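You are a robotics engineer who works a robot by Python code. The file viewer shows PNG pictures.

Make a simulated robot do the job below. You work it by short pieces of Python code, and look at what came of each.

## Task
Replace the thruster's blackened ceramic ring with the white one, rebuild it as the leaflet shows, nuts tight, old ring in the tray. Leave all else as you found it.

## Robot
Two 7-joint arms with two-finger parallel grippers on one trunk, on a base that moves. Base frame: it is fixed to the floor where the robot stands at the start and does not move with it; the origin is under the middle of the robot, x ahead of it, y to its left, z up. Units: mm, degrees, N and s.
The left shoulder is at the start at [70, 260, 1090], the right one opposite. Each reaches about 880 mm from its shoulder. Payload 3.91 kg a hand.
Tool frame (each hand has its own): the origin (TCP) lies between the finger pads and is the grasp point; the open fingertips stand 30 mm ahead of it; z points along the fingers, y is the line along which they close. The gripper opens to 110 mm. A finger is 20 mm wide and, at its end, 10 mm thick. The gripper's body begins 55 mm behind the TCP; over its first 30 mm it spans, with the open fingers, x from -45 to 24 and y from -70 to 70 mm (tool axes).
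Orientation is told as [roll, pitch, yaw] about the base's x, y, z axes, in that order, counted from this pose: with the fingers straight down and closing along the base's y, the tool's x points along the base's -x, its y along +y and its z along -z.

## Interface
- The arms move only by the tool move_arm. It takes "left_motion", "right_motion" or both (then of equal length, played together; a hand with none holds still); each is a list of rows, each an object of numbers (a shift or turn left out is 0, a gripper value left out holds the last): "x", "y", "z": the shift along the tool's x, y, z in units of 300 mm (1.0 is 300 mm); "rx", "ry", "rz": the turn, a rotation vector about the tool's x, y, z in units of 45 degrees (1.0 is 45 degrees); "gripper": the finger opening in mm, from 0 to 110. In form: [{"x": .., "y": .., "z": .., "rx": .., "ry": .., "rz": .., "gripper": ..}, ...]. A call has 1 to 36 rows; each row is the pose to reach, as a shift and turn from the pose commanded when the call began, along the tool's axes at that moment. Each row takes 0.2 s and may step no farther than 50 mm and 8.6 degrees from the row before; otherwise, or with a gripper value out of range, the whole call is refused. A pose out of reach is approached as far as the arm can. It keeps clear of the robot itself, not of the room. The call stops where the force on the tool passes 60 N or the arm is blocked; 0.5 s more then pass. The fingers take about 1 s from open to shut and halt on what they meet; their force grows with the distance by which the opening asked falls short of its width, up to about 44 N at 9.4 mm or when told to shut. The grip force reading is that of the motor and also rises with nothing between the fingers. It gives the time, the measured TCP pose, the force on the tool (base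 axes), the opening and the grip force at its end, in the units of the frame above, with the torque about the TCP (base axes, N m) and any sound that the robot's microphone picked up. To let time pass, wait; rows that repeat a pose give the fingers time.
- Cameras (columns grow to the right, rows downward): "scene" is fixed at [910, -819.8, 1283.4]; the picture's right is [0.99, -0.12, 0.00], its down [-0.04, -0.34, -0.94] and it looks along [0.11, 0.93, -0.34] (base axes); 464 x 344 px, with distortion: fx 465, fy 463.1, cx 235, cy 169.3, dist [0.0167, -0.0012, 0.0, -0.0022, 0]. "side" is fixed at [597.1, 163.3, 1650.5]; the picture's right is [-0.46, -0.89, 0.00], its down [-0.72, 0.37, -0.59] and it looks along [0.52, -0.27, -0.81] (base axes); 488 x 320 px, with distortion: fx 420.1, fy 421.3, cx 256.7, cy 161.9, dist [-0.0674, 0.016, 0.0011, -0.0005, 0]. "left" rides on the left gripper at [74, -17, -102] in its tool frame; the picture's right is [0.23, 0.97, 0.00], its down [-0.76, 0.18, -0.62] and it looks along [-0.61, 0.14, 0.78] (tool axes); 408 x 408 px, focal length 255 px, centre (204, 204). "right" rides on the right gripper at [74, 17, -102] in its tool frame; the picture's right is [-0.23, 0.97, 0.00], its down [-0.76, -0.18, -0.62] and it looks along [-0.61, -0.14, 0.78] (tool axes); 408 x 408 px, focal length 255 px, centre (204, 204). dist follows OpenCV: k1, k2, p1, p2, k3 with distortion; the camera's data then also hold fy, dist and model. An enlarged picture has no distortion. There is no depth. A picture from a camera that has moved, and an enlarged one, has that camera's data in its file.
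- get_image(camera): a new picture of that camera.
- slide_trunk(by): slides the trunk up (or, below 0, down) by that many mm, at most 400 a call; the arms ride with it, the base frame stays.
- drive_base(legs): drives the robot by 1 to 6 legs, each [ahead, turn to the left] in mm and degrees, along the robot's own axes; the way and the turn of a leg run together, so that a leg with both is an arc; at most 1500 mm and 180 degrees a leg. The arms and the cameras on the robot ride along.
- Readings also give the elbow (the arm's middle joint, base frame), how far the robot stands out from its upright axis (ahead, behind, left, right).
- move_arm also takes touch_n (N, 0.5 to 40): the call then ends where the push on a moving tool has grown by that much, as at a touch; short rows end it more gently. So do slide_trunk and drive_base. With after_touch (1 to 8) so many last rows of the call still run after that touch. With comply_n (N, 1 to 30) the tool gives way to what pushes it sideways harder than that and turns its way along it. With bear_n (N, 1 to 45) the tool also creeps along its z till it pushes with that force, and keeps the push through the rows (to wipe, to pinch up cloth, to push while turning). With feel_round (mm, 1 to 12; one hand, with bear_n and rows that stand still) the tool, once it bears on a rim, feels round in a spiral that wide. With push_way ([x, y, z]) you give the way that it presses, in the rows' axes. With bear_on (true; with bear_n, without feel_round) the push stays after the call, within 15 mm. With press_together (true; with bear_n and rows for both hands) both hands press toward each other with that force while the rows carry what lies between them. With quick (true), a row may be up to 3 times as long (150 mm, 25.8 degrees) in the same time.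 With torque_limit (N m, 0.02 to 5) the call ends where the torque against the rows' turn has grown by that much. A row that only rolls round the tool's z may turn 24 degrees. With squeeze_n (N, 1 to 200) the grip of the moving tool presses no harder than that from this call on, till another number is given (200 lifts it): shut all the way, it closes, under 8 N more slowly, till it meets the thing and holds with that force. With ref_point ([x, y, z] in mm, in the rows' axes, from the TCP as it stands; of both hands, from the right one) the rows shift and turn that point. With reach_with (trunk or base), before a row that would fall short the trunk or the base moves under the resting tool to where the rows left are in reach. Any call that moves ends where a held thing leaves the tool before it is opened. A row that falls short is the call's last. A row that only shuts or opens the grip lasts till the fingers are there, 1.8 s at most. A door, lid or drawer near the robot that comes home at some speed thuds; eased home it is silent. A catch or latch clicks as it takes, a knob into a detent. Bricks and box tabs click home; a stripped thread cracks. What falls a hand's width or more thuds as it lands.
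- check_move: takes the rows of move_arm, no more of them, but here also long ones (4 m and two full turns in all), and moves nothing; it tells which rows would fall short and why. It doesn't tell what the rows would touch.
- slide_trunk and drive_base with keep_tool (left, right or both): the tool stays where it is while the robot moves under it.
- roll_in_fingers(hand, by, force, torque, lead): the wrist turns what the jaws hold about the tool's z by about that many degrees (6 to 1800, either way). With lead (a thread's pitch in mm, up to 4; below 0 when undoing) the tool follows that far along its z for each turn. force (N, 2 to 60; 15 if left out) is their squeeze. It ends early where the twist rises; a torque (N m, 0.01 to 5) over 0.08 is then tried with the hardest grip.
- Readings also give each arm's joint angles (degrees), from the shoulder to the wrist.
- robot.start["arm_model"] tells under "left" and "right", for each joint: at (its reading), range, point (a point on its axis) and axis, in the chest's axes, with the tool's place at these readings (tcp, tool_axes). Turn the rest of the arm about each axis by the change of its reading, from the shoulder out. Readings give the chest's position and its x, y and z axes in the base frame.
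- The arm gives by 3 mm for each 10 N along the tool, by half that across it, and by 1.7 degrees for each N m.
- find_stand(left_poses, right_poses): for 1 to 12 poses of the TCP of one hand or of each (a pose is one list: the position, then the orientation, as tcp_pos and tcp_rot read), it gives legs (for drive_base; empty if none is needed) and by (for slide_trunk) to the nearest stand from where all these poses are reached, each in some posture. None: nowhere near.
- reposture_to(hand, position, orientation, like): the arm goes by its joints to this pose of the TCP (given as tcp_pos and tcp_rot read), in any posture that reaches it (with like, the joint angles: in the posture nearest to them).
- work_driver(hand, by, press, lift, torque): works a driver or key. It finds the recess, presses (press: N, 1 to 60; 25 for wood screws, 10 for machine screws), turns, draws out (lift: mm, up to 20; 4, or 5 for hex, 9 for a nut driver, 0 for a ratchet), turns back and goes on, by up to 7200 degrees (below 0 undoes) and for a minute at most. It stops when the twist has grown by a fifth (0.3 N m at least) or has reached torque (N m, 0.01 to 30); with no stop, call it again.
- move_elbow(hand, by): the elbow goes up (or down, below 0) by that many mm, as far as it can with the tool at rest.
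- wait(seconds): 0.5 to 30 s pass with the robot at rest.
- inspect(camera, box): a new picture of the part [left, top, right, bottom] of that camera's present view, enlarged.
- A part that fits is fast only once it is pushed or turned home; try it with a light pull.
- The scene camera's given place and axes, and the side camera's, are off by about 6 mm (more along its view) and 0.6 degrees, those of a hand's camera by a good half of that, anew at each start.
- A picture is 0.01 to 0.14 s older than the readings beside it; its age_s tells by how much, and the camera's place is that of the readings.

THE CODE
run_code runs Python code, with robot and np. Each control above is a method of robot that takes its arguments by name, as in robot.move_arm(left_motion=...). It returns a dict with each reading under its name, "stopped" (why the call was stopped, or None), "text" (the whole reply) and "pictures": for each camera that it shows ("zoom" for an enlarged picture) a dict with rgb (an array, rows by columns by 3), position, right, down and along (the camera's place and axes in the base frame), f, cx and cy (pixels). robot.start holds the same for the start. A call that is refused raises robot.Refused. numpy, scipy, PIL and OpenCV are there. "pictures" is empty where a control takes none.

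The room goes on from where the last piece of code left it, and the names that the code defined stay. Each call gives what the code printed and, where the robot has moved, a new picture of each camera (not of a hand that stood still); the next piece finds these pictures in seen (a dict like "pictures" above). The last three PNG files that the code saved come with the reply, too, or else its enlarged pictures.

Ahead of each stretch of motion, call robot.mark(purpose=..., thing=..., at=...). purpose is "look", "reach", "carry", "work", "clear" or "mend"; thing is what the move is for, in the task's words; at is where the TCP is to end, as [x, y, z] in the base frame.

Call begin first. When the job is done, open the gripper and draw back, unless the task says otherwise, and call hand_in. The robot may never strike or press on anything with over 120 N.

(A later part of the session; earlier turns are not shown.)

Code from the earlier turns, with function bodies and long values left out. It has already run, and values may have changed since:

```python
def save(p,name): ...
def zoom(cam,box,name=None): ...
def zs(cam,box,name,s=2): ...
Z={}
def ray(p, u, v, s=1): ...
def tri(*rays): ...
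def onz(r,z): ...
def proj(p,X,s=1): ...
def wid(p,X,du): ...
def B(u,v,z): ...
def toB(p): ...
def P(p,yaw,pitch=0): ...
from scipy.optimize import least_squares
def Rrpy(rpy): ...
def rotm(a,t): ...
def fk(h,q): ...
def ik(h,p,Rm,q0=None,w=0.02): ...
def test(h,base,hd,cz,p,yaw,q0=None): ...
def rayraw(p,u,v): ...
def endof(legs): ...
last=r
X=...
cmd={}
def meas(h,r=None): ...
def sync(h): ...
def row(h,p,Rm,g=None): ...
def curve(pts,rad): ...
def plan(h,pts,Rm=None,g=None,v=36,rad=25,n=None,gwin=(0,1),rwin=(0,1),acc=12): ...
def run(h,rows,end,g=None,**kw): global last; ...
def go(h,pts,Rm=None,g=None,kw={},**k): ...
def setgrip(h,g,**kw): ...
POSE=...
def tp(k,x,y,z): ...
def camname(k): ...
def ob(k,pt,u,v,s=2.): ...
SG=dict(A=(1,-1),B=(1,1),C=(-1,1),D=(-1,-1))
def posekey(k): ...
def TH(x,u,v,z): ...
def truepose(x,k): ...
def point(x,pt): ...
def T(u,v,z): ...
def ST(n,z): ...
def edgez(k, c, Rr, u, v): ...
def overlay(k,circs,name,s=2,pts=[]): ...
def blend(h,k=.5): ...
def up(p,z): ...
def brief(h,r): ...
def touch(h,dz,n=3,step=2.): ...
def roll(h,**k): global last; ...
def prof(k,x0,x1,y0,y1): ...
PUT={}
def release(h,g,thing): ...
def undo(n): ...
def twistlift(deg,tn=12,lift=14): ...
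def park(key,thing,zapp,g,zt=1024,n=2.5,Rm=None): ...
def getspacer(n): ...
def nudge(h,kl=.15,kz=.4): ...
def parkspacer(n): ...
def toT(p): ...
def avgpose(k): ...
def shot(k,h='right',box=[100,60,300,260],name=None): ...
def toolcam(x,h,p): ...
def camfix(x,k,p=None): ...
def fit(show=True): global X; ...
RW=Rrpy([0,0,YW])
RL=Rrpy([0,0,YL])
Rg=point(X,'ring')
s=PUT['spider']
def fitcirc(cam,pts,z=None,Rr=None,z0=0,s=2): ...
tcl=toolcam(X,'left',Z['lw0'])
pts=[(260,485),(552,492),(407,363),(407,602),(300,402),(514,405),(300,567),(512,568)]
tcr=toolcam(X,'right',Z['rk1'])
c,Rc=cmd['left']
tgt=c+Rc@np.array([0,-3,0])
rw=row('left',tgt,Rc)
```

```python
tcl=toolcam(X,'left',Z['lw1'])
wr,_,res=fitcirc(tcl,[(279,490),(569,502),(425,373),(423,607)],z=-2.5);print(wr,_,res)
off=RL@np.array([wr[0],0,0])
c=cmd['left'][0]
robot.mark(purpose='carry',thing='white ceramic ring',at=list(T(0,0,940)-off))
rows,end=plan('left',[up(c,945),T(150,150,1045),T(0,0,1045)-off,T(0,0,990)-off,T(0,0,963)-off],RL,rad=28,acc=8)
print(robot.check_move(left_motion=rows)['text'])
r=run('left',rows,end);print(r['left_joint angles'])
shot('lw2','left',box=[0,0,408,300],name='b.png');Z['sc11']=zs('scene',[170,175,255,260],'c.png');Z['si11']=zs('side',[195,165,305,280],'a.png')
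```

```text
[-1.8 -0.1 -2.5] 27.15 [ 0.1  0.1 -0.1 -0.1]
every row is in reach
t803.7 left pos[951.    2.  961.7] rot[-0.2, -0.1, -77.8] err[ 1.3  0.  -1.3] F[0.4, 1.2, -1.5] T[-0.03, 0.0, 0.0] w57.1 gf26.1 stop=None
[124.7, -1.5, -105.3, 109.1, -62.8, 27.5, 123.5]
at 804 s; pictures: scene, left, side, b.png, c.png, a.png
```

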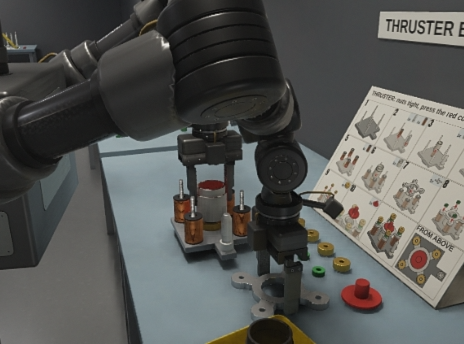

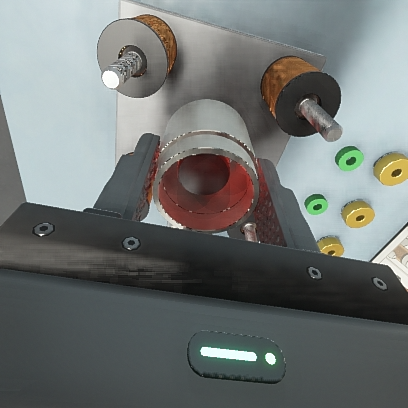

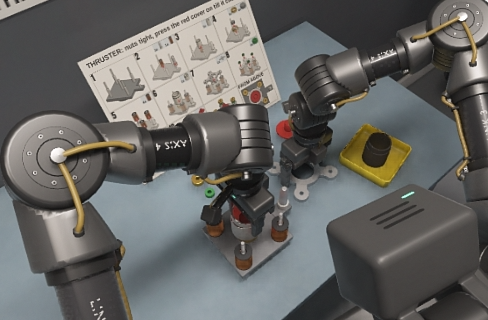

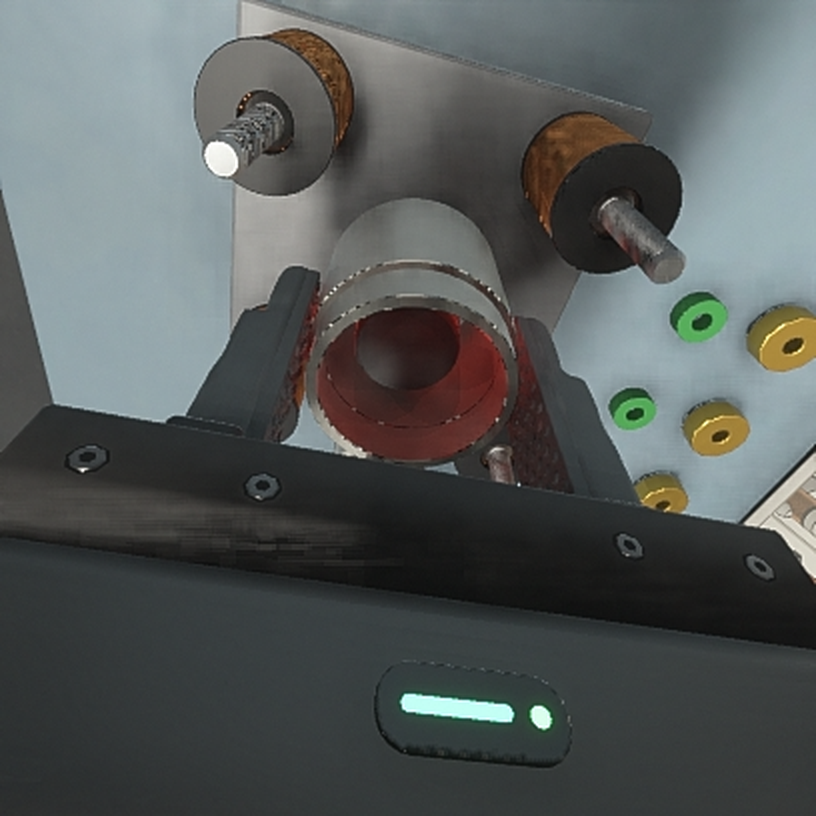

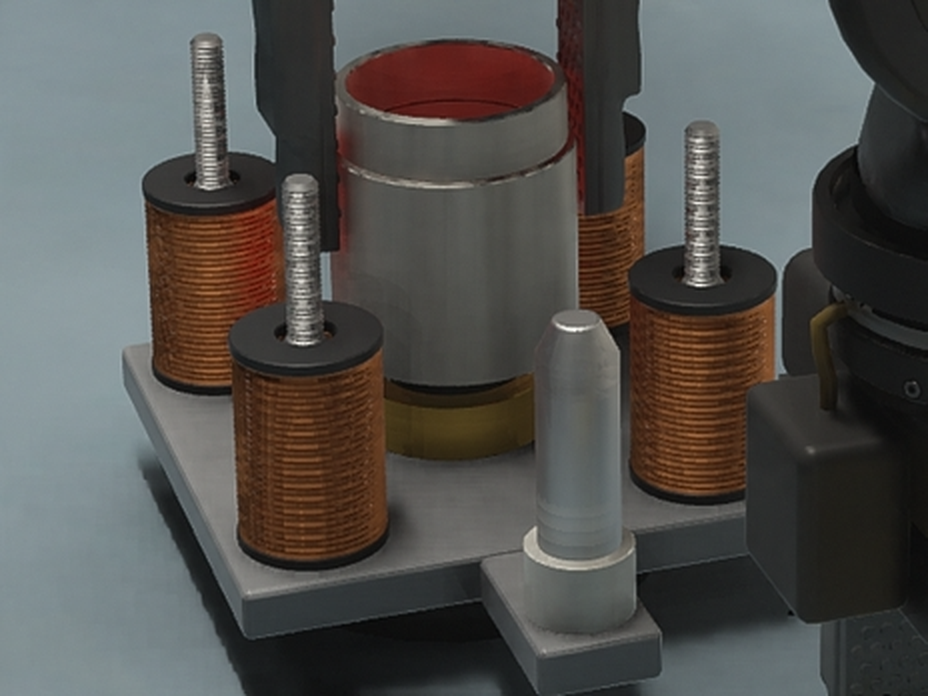

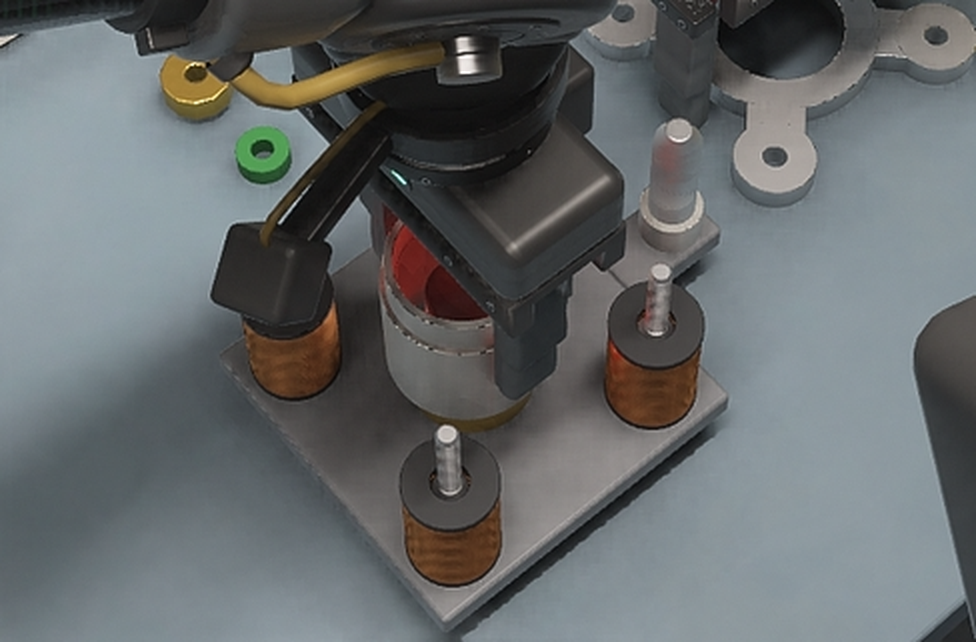

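```python
def locate(k,obs,Rm=None):
    # TCP position from known points seen in hand picture k
    h,p,R_,w=POSE[k];Rm=R_ if Rm is None else Rm;t=toolcam(X,h,Z[k])
    def f(v):
        cam=dict(t,position=v+Rm@t['position'],right=Rm@t['right'],down=Rm@t['down'],along=Rm@t['along'])
        return np.concatenate([proj(cam,P_,2)-[u,vv] for P_,u,vv in obs])
    s=least_squares(f,p);return s.x,np.round(s.fun,1)
zs_=X['zs']
tcp,res=locate('lw2',[(ST('C',zs_),221,159),(ST('B',zs_),667,267)]);print(tcp,res,POSE['lw2'][1],cmd['left'][0])
Rm=POSE['lw2'][2]
print('ring top by hand cam',toT(tcp+Rm@wr),'bottom',toT(tcp+Rm@(wr+[0,0,63])))
cs=camfix(X,'sc11')
print('scene top',toT(fitcirc(cs,[(336,84),(569,77),(455,39),(452,123)],Rr=27.2,z0=964)[0]),fitcirc(cs,[(336,84),(569,77),(455,39),(452,123)],z=tcp[2]+2.5))
for n,u,v in [('C',206,39),('D',301,181),('A',702,128)]: print(n,proj(cs,ST(n,zs_),2)-[u,v])
overlay('sc11',[(T(0,0,tcp[2]+2.5),27.2),(T(0,0,tcp[2]-60),29.2),(T(0,0,880),22.7)],'c.png')
overlay('si11',[(T(0,0,tcp[2]+2.5),27.2),(T(0,0,tcp[2]-60),29.2),(T(0,0,880),22.7)],'a.png')
overlay('si10',[(T(0,0,894),22.7),(T(0,0,880),22.7)],'b.png')
```

```text
[951.5   2.6 962.4] [ 0.3 -1.4 -0.4  1.6] [950.    2.1 962.7] [949.7   2.  963. ]
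ring top by hand cam [  1.8   0.3 964.9] bottom [  1.5   0.2 901.9]
scene top [  5.9  15.7 960.1] (array([951.8,   4.4, 964.9]), 26.79, array([ 0.2,  0.2, -0.2, -0.2]))
C [ 0.7 -3.6]
D [-1.  -3.4]
A [-0.3 -4.8]
at 804 s; pictures: c.png, a.png, b.png
```

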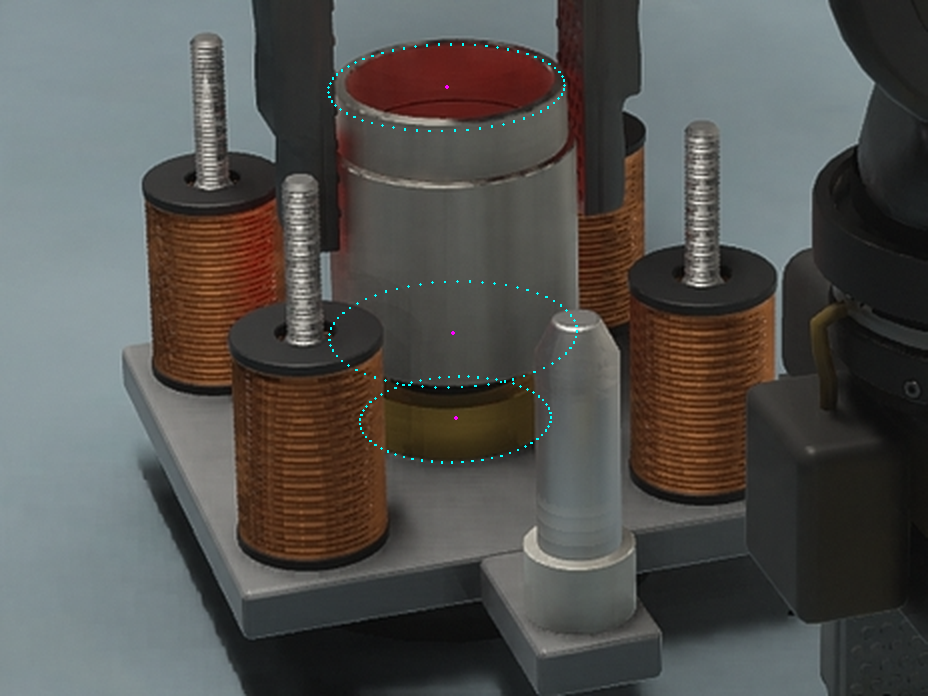

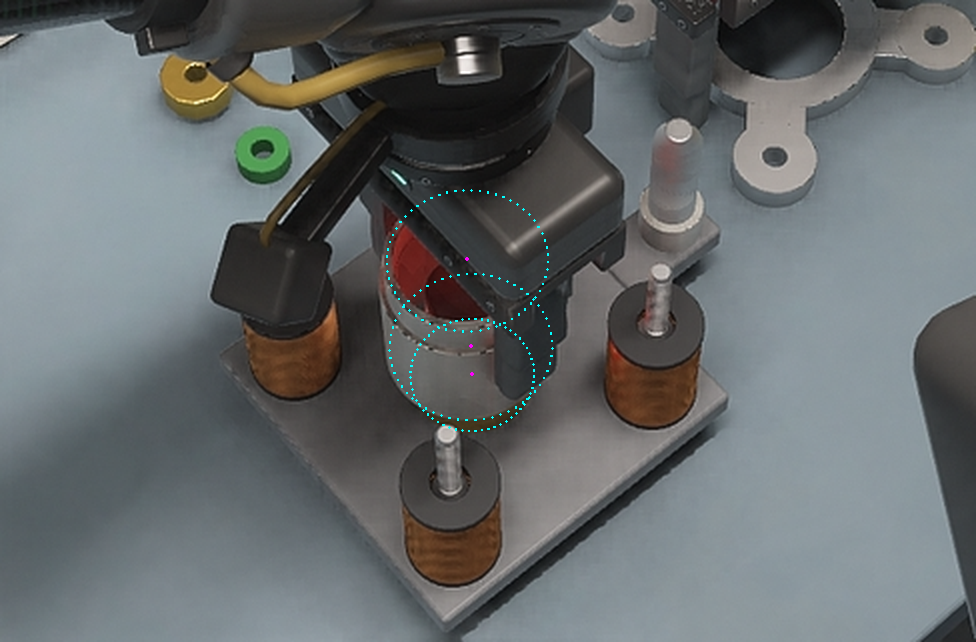

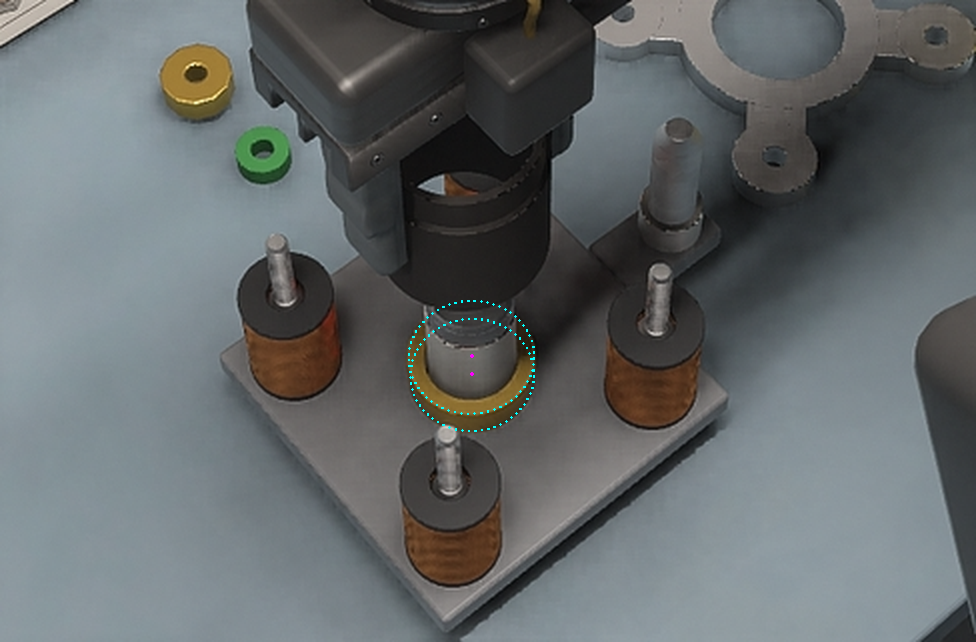

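```python
def dT(u,v,z=0): return T(u,v,z)-T(0,0,0)
c,Rc=cmd['left'];c2=c+dT(-1.5,-0.4)
rows=[row('left',c2-[0,0,z],Rc) for z in (1.5,4,7,10,14,18,21,23,25,27)]
r=run('left',rows,(c2-[0,0,27],Rc),touch_n=4)
if r['stopped']: cmd['left']=(up(c2,meas('left')[0][2]),Rc)
shot('lw3','left',box=[0,0,408,300],name='b.png');Z['sc12']=zs('scene',[170,175,255,260],'c.png');Z['si12']=zs('side',[195,165,305,280],'a.png')
overlay('sc12',[(T(0,0,943.5),27.2),(T(0,0,880),29.2)],'c.png')
overlay('si12',[(T(0,0,943.5),27.2),(T(0,0,880),29.2)],'a.png')
```

```text
t806.3 left pos[949.4   0.9 940.6] rot[-0.2, -0.1, -77.9] err[0. 0. 0.] F[-0.2, 0.0, 0.9] T[-0.02, 0.05, -0.02] w57.1 gf26.2 stop=stopped in row 10 (left hand): the force on the tool changed by as much as was asked; the commanded pose now lies on the row's line, as far along as the tool got
    ["stopped in row 10 (left hand): the force on the tool changed by as much as was asked; the commanded pose now lies on the row's line, as far along as the tool got"]
at 806 s; pictures: scene, left, side, b.png, c.png, a.png
```

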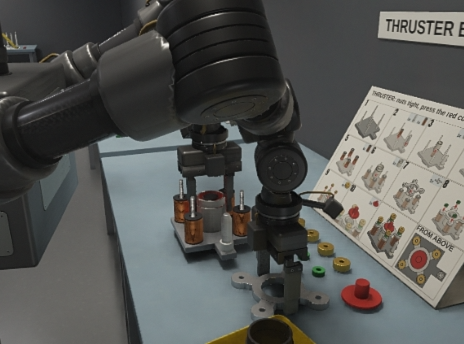

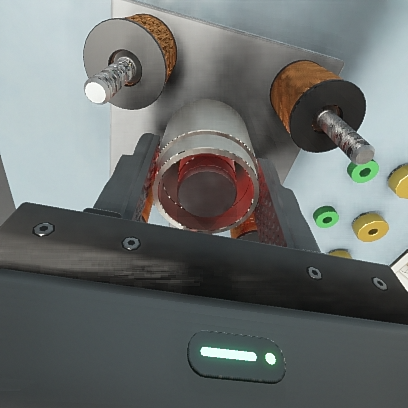

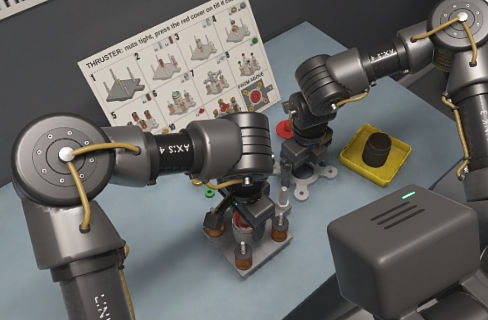

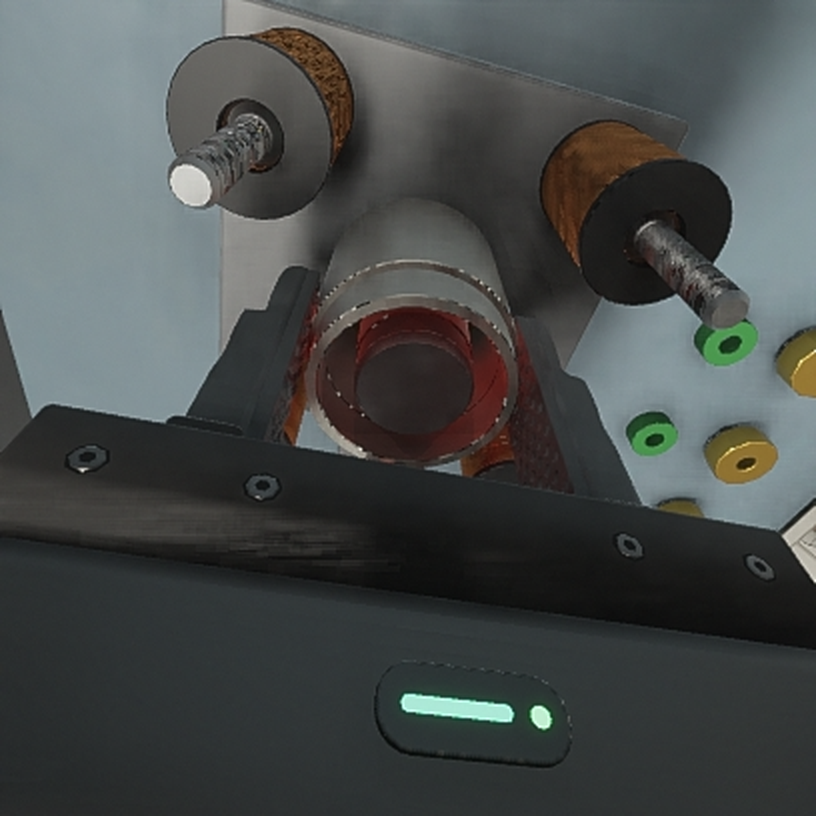

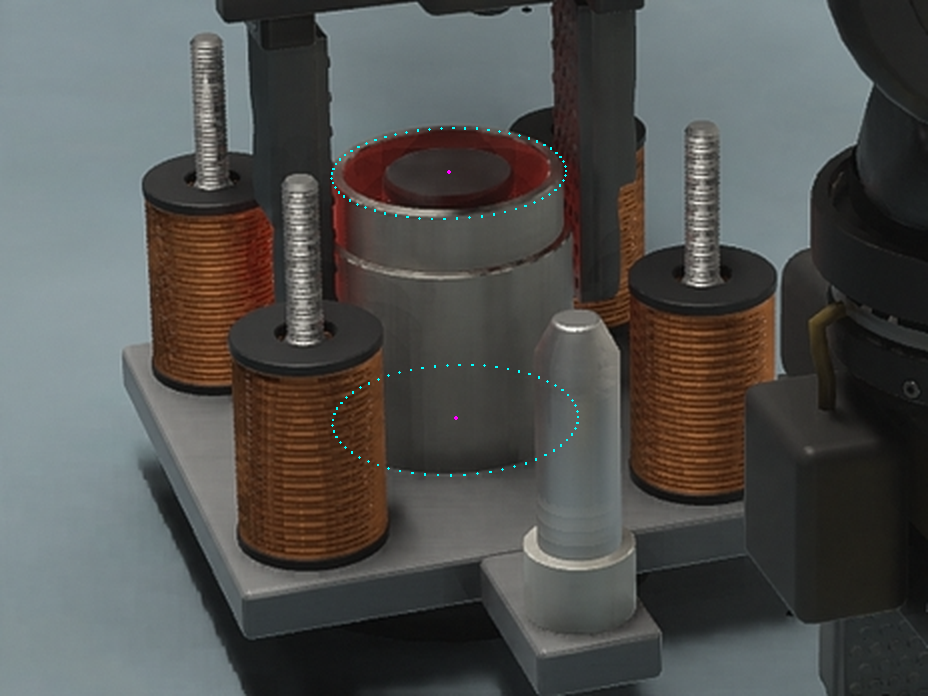

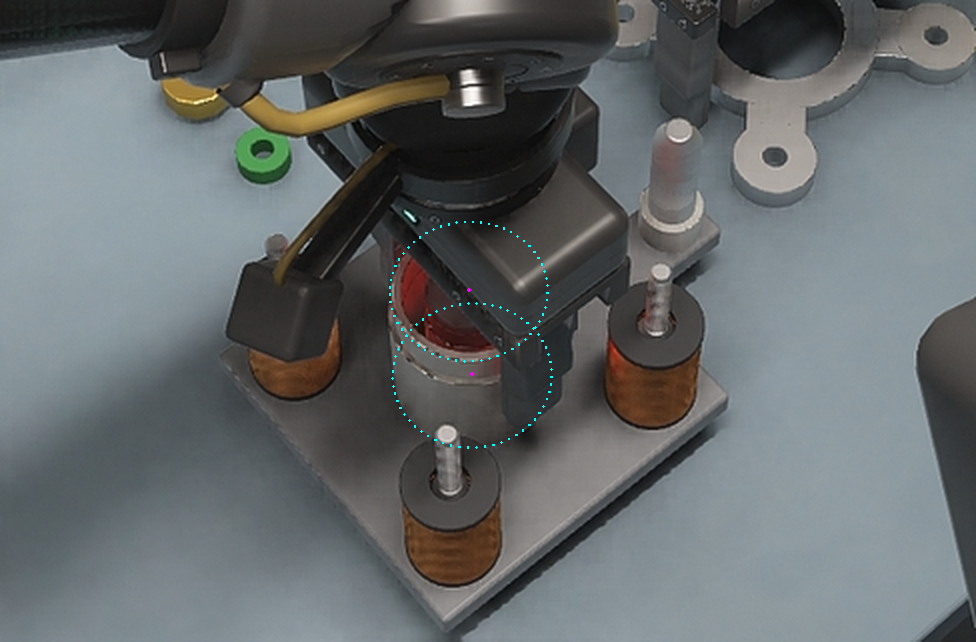

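```python
release('left',76,'white ceramic ring')
c=cmd['left'][0];home=np.array([1010,290,1040.])
robot.mark(purpose='clear',thing='white ceramic ring',at=list(home))
go('left',[up(c,1040),home],RL,rad=35,acc=9,kw=dict(squeeze_n=200))
Z['sc13']=zs('scene',[160,160,270,270],'c.png');Z['si13']=zs('side',[195,165,305,280],'a.png')
shot('rsp6',box=[20,0,360,300],name='b.png')
```

```text
t806.9 left pos[949.7   1.7 940.6] rot[-0.2, -0.1, -77.9] err[1.4 0.4 0. ] F[-0.7, -0.4, 0.2] T[0.02, -0.02, 0.05] w76.0 gf0.1 stop=None
t810.2 left pos[1008.4  290.8 1038.8] rot[-0.2, -0.1, -77.9] err[-1.6  0.8 -1.2] F[-0.2, -0.2, -0.1] T[-0.02, 0.0, -0.01] w76.0 gf0.1 stop=None
at 810 s; pictures: scene, left, side, c.png, a.png, b.png
```

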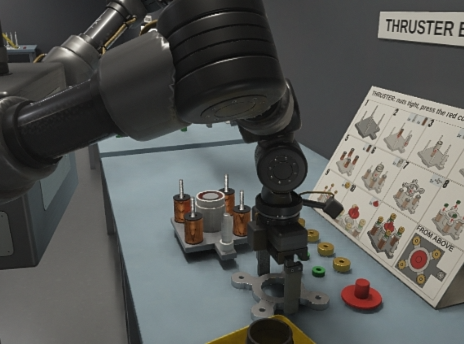

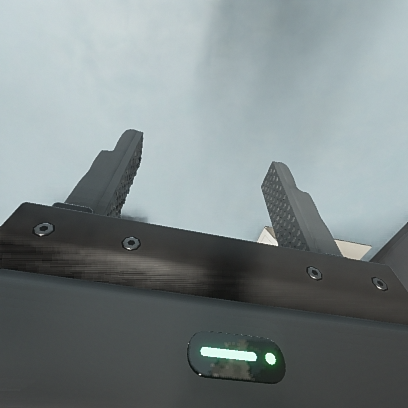

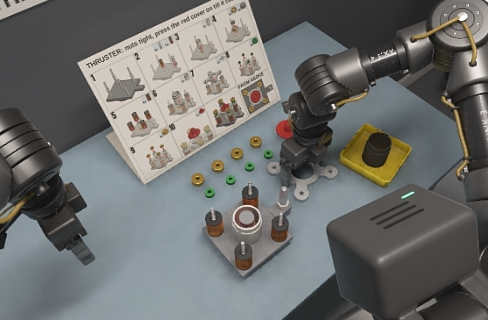

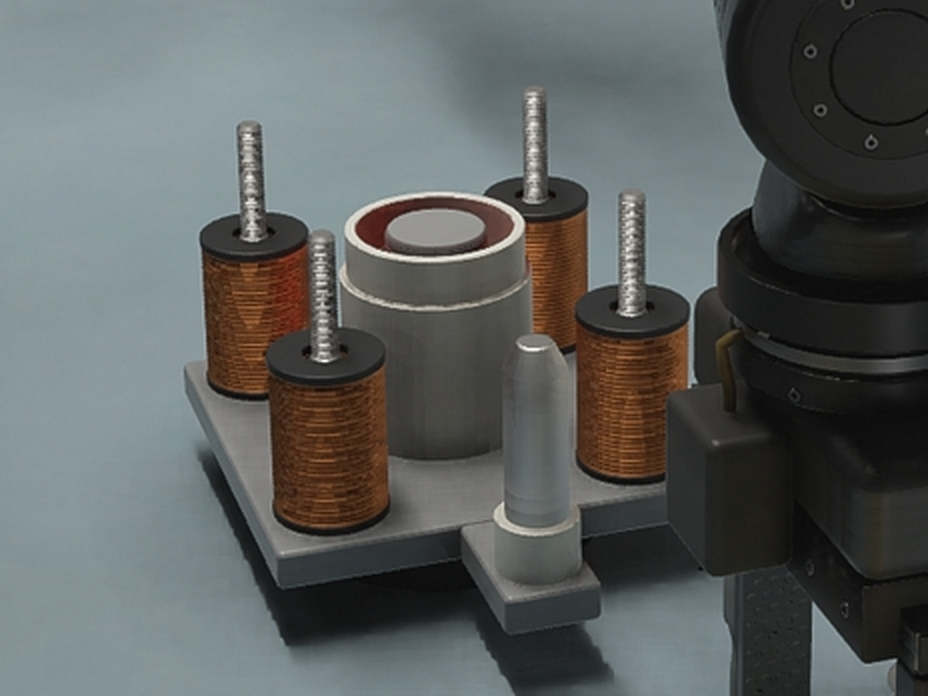

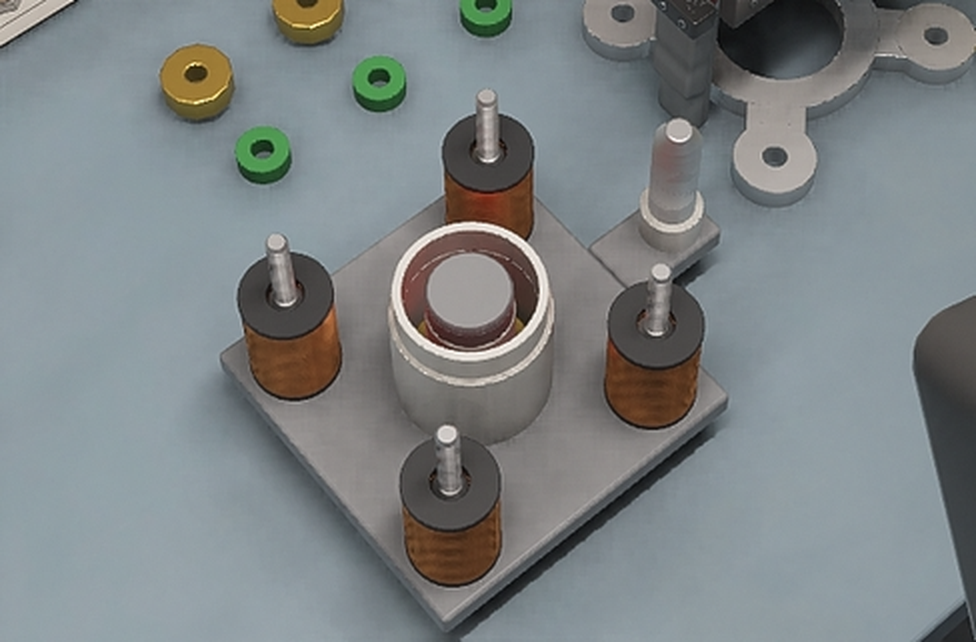

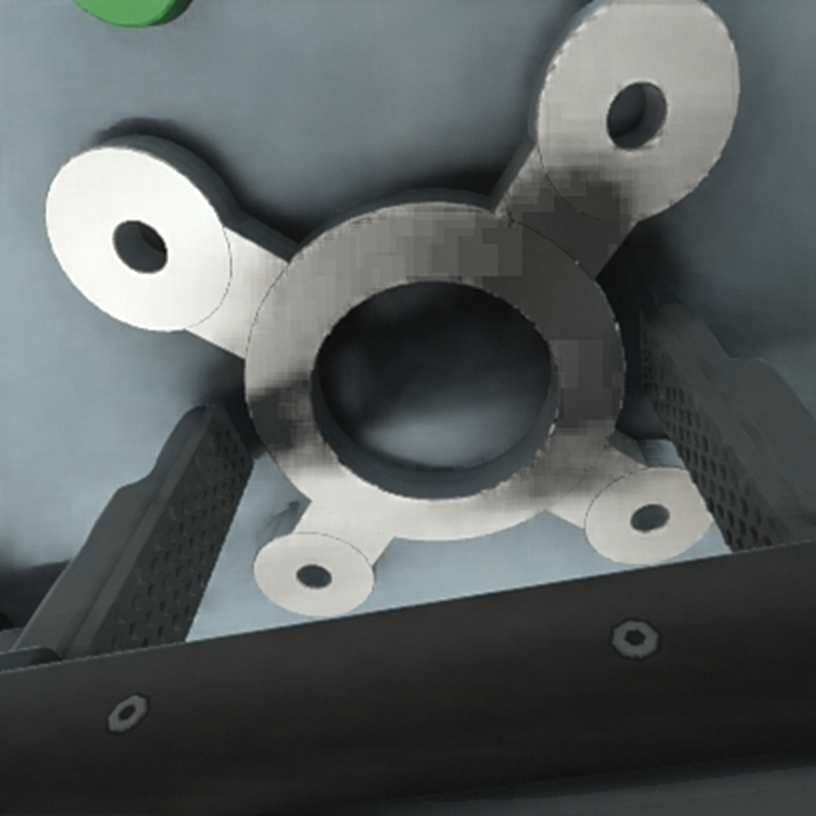

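```python
def spiderpose(k,pts):
    t=toolcam(X,'right',Z[k]);a=X['a']
    # tool frame at yaw YW: x=+u, y=-v
    def f(v):
        c,s=np.cos(np.radians(v[3])),np.sin(np.radians(v[3]));o=[]
        for n,(u,vv) in pts.items():
            x,y=SG[n][0]*a,-SG[n][1]*a;o+=list(proj(t,[v[0]+c*x-s*y,v[1]+s*x+c*y,v[2]],2)-[u,vv])
        return o
    s=least_squares(f,[0,0,20,0]);return np.round(s.x,2).tolist(),np.round(s.fun,1)
print('held before',spiderpose('rsp2',dict(B=(136,262),A=(628,134),C=(310,585),D=(644,528))))
print('put',spiderpose('rsp4',dict(B=(136,258),A=(630,128),C=(311,583),D=(646,526))))
sp,res=spiderpose('rsp6',dict(B=(140,246),A=(637,115),C=(314,576),D=(650,517)));print('now',sp,res)
print('studs at pick',spiderpose('rsp0',dict(B=(72,311),A=(663,163))),spiderpose('rsp1',dict(B=(76,314),A=(666,167))))
```

```text
held before ([0.69, -0.09, 19.61, -0.09], array([-0.1, -0.2,  0.1,  0.2,  0.2,  0.3, -0.1, -0.3]))
put ([1.43, 0.36, 19.57, -0.17], array([-0.2, -0.1,  0.3,  0.3,  0.1,  0.5, -0.2, -0.8]))
now [3.0, 1.74, 20.61, -0.12] [ 0.1 -0.1 -0.1 -0.1  0.1  0.1 -0.1  0.3]
studs at pick ([0.94, -1.11, -4.24, -0.05], array([0., 0., 0., 0.])) ([0.36, -0.74, -4.32, -0.03], array([ 0.,  0.,  0., -0.]))
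at 810 s; pictures: none, as the robot has not moved
```

```python
c,Rc=cmd['right'];tgt=c+Rc@np.array([2.7,1.7,0.8])
rw=row('right',tgt,Rc)
robot.mark(purpose='reach',thing='spider plate',at=list(tgt))
r=run('right',[dict(rw,gripper=93.),dict(rw,gripper=0.)],(tgt,Rc),0)
print(PUT['spider'],cmd['right'][0]);nudge('right',.3)
robot.mark(purpose='carry',thing='spider plate',at=list(T(0,0,963)))
c=cmd['right'][0]
go('right',[up(c,1025),T(0,0,1025),T(0,0,1003)],RW,rad=20,acc=7)
shot('rsp7',box=[20,0,360,300],name='b.png');Z['sc14']=zs('scene',[170,150,255,235],'c.png');Z['si14']=zs('side',[195,165,305,280],'a.png')
```

```text
t811.5 right pos[1042.9 -190.1  881.5] rot[-0.1, 0.0, -167.8] err[-1.8  0.9  0.9] F[0.6, -1.3, 1.5] T[0.35, -0.07, 0.0] w83.4 gf43.7 stop=None
[1041.7 -189.9  881.4] [1044.7 -191.   880.6]
t815.1 right pos[ 951.7    0.9 1003.3] rot[-0.1, 0.0, -167.8] err[1.6 0.7 0.3] F[-0.1, 0.2, -2.7] T[-0.02, -0.02, 0.03] w83.4 gf43.7 stop=None
at 815 s; pictures: scene, right, side, b.png, c.png, a.png
```

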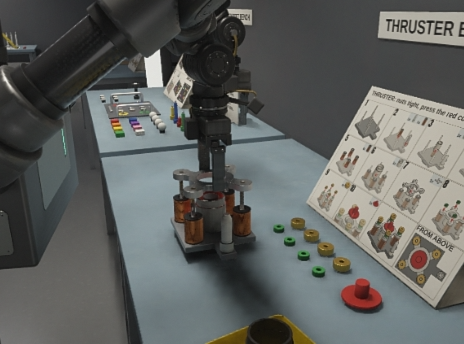

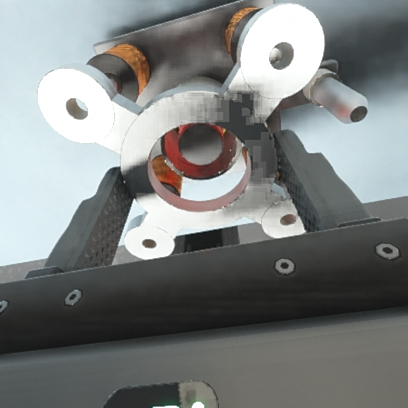

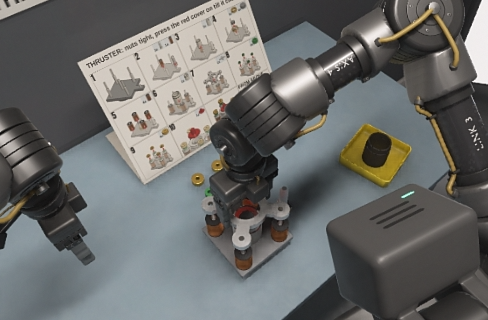

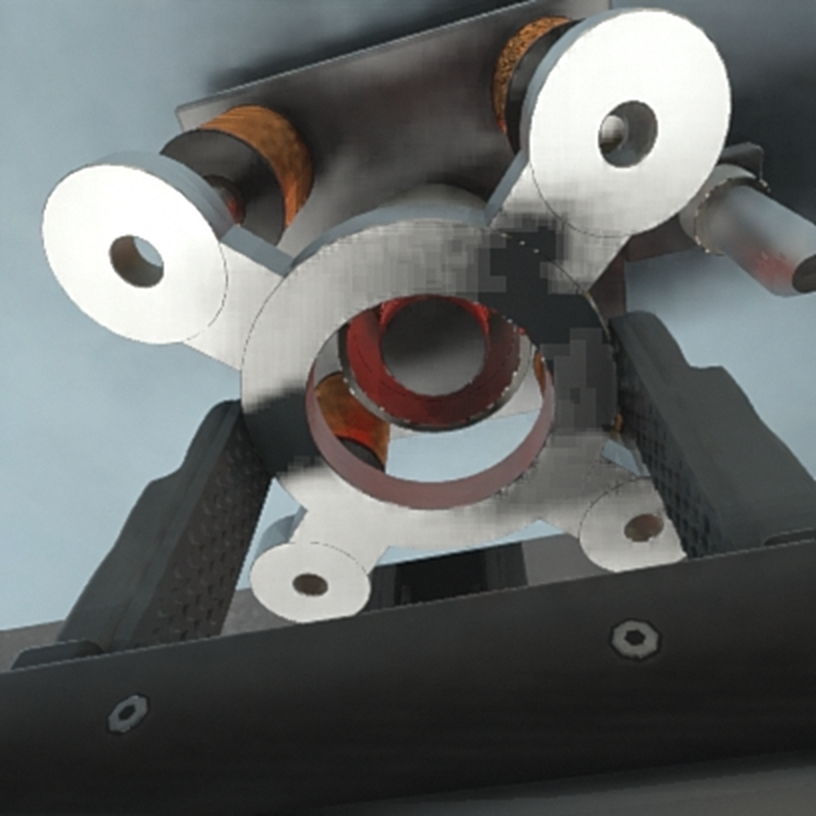

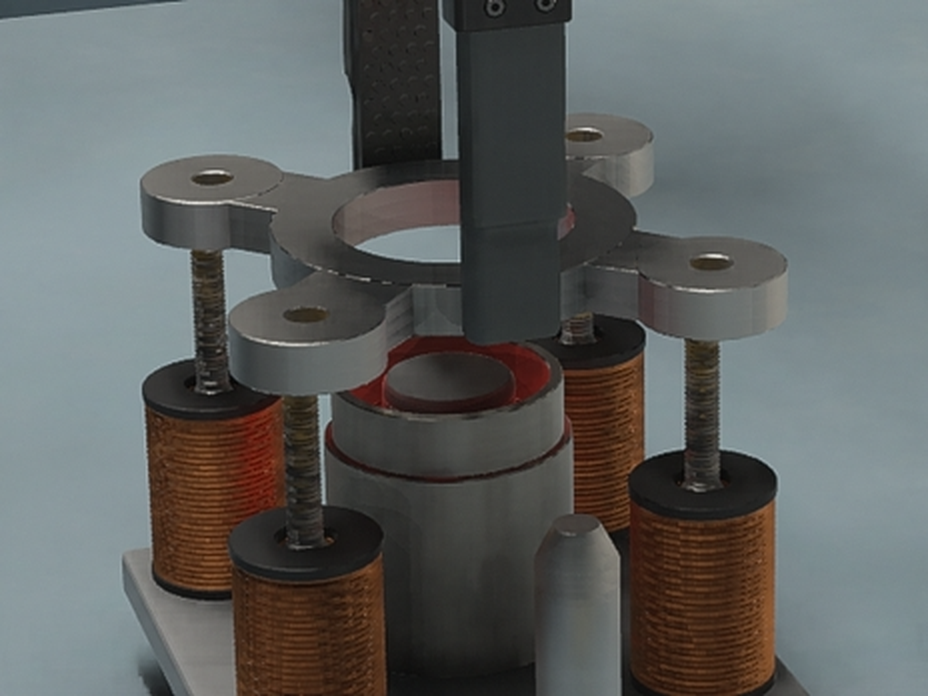

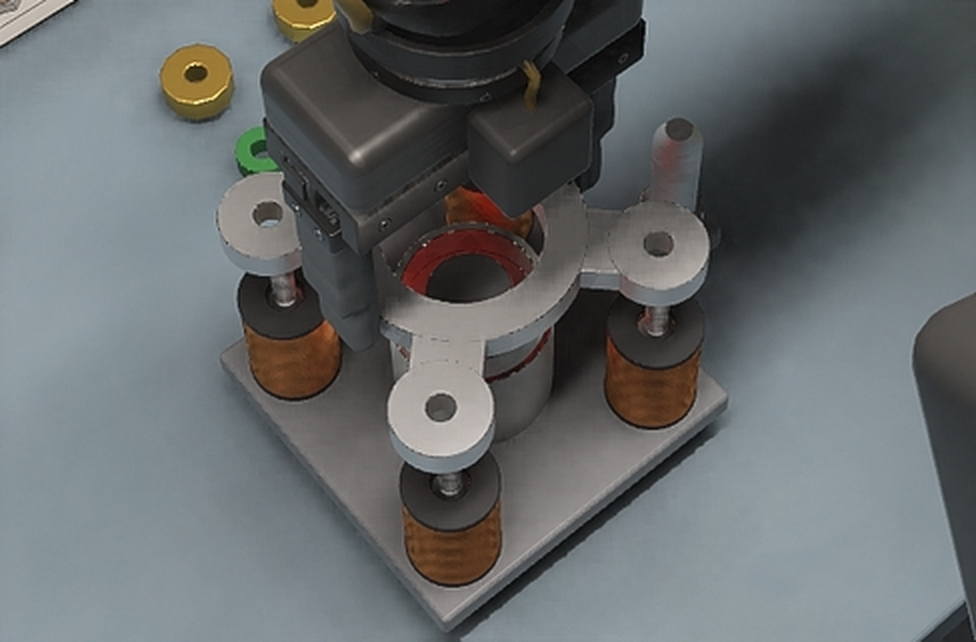

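```python
cs=camfix(X,'sc14');ci=camfix(X,'si14')
for n,a_,b_ in [('B',(584,134),(268,214)),('C',(212,177),(441,407)),('D',(306,314),(658,243))]:
    p,e=tri(ray(cs,*a_,2),ray(ci,*b_,2));print(n,toT(p)-toT(ST(n,0)),e)
print('A',toT(onz(ray(cs,711,262,2),983))-toT(ST('A',0)))
cs0=camfix(X,'sc8');ci0=camfix(X,'si8')
for n,a_,b_ in [('A',(695,437),(486,96)),('B',(561,297),(276,242)),('C',(169,344),(446,433)),('D',(268,498),(659,272))]:
    p,e=tri(ray(cs0,*a_,2),ray(ci0,*b_,2));print('stud',n,toT(p)-toT(ST(n,0)),e)
sp,res=spiderpose('rsp7',dict(B=(136,261),A=(628,133),C=(310,584),D=(644,527)));print(sp,res)
tcp,res=locate('rsp7',[(point(X,'cB'),177,109),(point(X,'cath'),812,275),(T(0,0,942),435,349)]);print(toT(tcp),res)
tcp,res=locate('rsp2',[(point(X,'cB'),180,99),(point(X,'cath'),812,261),(T(0,0,942),436,337)]);print(toT(tcp),res)
```

```text
B [  2.3   0.1 982.5] [0.2, 0.2]
C [  2.   -0.1 982.9] [0.0, 0.0]
D [  2.1  -0.  982.9] [0.2, 0.2]
A [  1.9  -0.9 983. ]
stud A [  0.1   0.1 966.6] [0.0, 0.0]
stud B [  0.1  -0.  966.3] [0.0, 0.0]
stud C [  0.1  -0.1 966.7] [0.2, 0.2]
stud D [  0.2   0.2 966. ] [0.3, 0.3]
[0.83, -0.06, 19.79, -0.08] [ 0.  -0.3 -0.   0.1  0.2  0.5 -0.2 -0.2]
[   2.2    0.2 1002.7] [-0.2  0.4  0.4  1.5 -0.3 -2. ]
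[   0.1    1.2 1005.6] [-0.7  0.8  0.3  1.4  0.3 -2.3]
at 815 s; pictures: none, as the robot has not moved
```

```python
c,Rc=cmd['right'];c2=c+dT(-2.0,0.1)
rows=[row('right',c2-[0,0,z],Rc) for z in (0,1.5,3.5,6,9,13,18,23,26,29,33,37,39.5,42,44)]
r=run('right',rows,(c2-[0,0,44],Rc),touch_n=6)
if r['stopped']: cmd['right']=(up(c2,meas('right')[0][2]),Rc)
shot('rsp8',box=[20,0,360,300],name='b.png');Z['sc15']=zs('scene',[170,140,260,220],'c.png');Z['si15']=zs('side',[195,165,305,280],'a.png')
```

```text
t816.8 right pos[ 946.9    1.1 1000.2] rot[-0.1, 0.0, -167.8] err[0. 0. 0.] F[-0.3, 0.3, -2.7] T[-0.03, 0.01, -0.03] w83.4 gf43.7 stop=stopped in row 6 (right hand): the force on the tool changed by as much as was asked; the commanded pose now lies on the row's line, as far along as the tool got
    ["stopped in row 6 (right hand): the force on the tool changed by as much as was asked; the commanded pose now lies on the row's line, as far along as the tool got"]
at 817 s; pictures: scene, right, side, b.png, c.png, a.png
```

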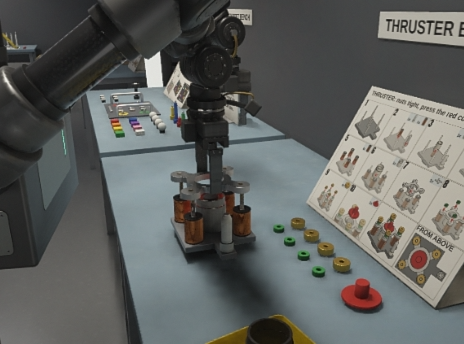

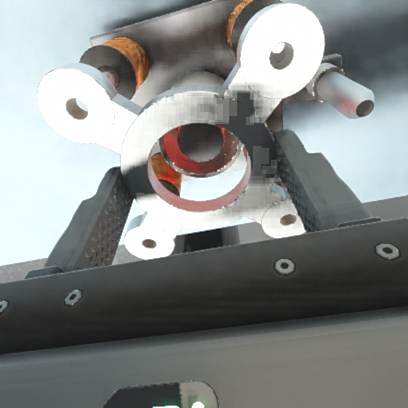

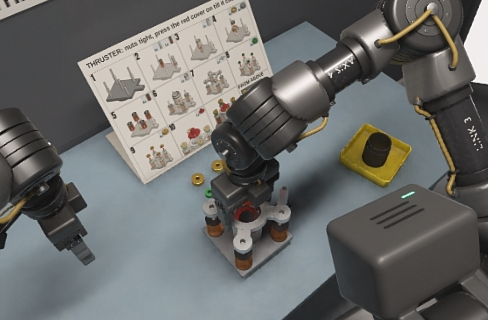

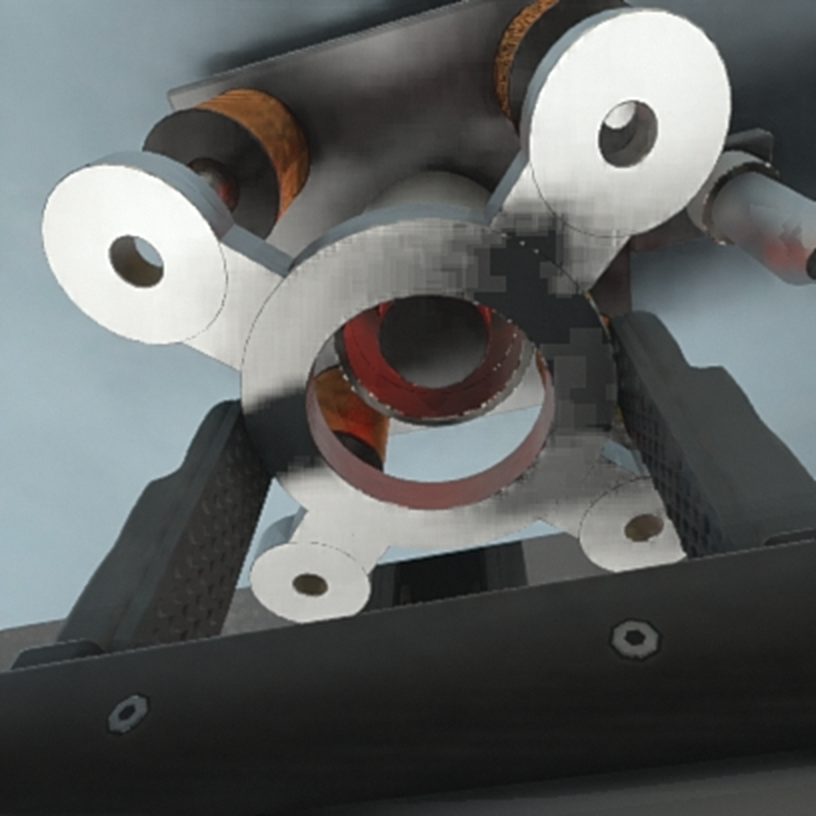

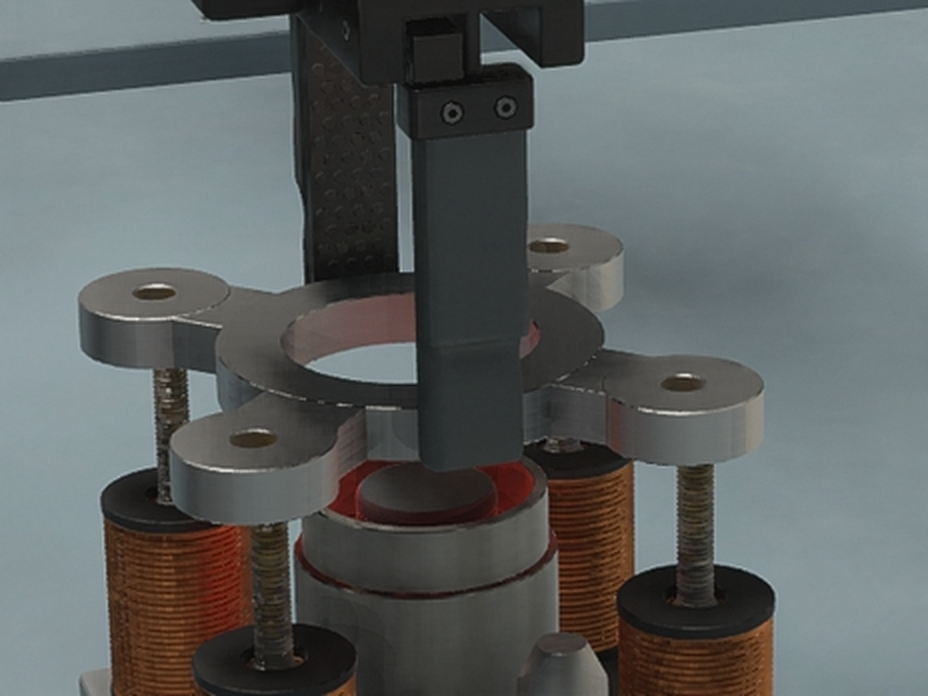

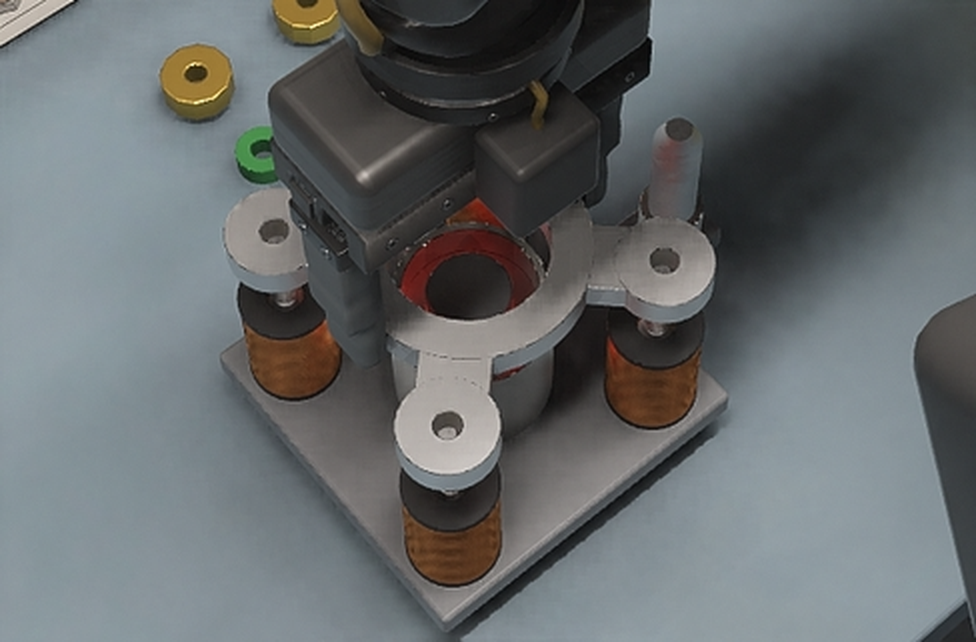

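```python
def holes(ks,ki,obs):
    cs=camfix(X,ks);ci=camfix(X,ki);o=[]
    for n,a_,b_ in obs:
        p,e=tri(ray(cs,*a_,2),ray(ci,*b_,2));o.append(toT(p)-toT(ST(n,0)));print(n,o[-1],e)
    return np.mean(o,0)
d=holes('sc15','si15',[('B',(548,245),(274,231)),('C',(153,292),(447,425)),('D',(253,438),(664,260))]);print(d)
print(last['right_joint angles'],last['chest position'],POSE['rsp8'][1],POSE['rsp7'][1])
```

```text
B [ -2.5   1.4 978.8] [0.1, 0.1]
C [ -2.7   1.3 979. ] [0.1, 0.1]
D [ -2.3   1.2 979.1] [0.1, 0.1]
[ -2.5   1.3 979. ]
[128.2, 3.8, -102.6, 112.5, -65.2, 31.3, 10.6] [541.9, 6.8, 1093.0] [946.5   1.  999.7] [ 951.2    0.4 1003.2]
at 817 s; pictures: none, as the robot has not moved
```

```python
robot.mark(purpose='mend',thing='spider plate',at=list(T(0,0,1001)))
c,Rc=cmd['right'];c2=c+dT(2.2,-1.2,0.5)
r=run('right',[row('right',c+dT(1,-.5,1.2),Rc),row('right',c2+[0,0,.7],Rc),row('right',c2,Rc)],(c2,Rc))
shot('rsp9',box=[20,0,360,300],name='b.png');Z['sc16']=zs('scene',[170,140,260,220],'c.png');Z['si16']=zs('side',[195,165,305,280],'a.png');print(POSE['rsp9'][1],last['right_joint angles'])
```

```text
t817.7 right pos[950.3  -0.1 999.8] rot[-0.1, 0.0, -167.8] err[-0.2  0.7 -0.9] F[0.2, 0.3, -2.4] T[0.0, 0.01, -0.03] w83.4 gf44.0 stop=None
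[949.7   0.1 999.8] [128.1, 3.8, -102.9, 111.9, -65.3, 31.3, 10.0]
at 818 s; pictures: scene, right, side, b.png, c.png, a.png
```

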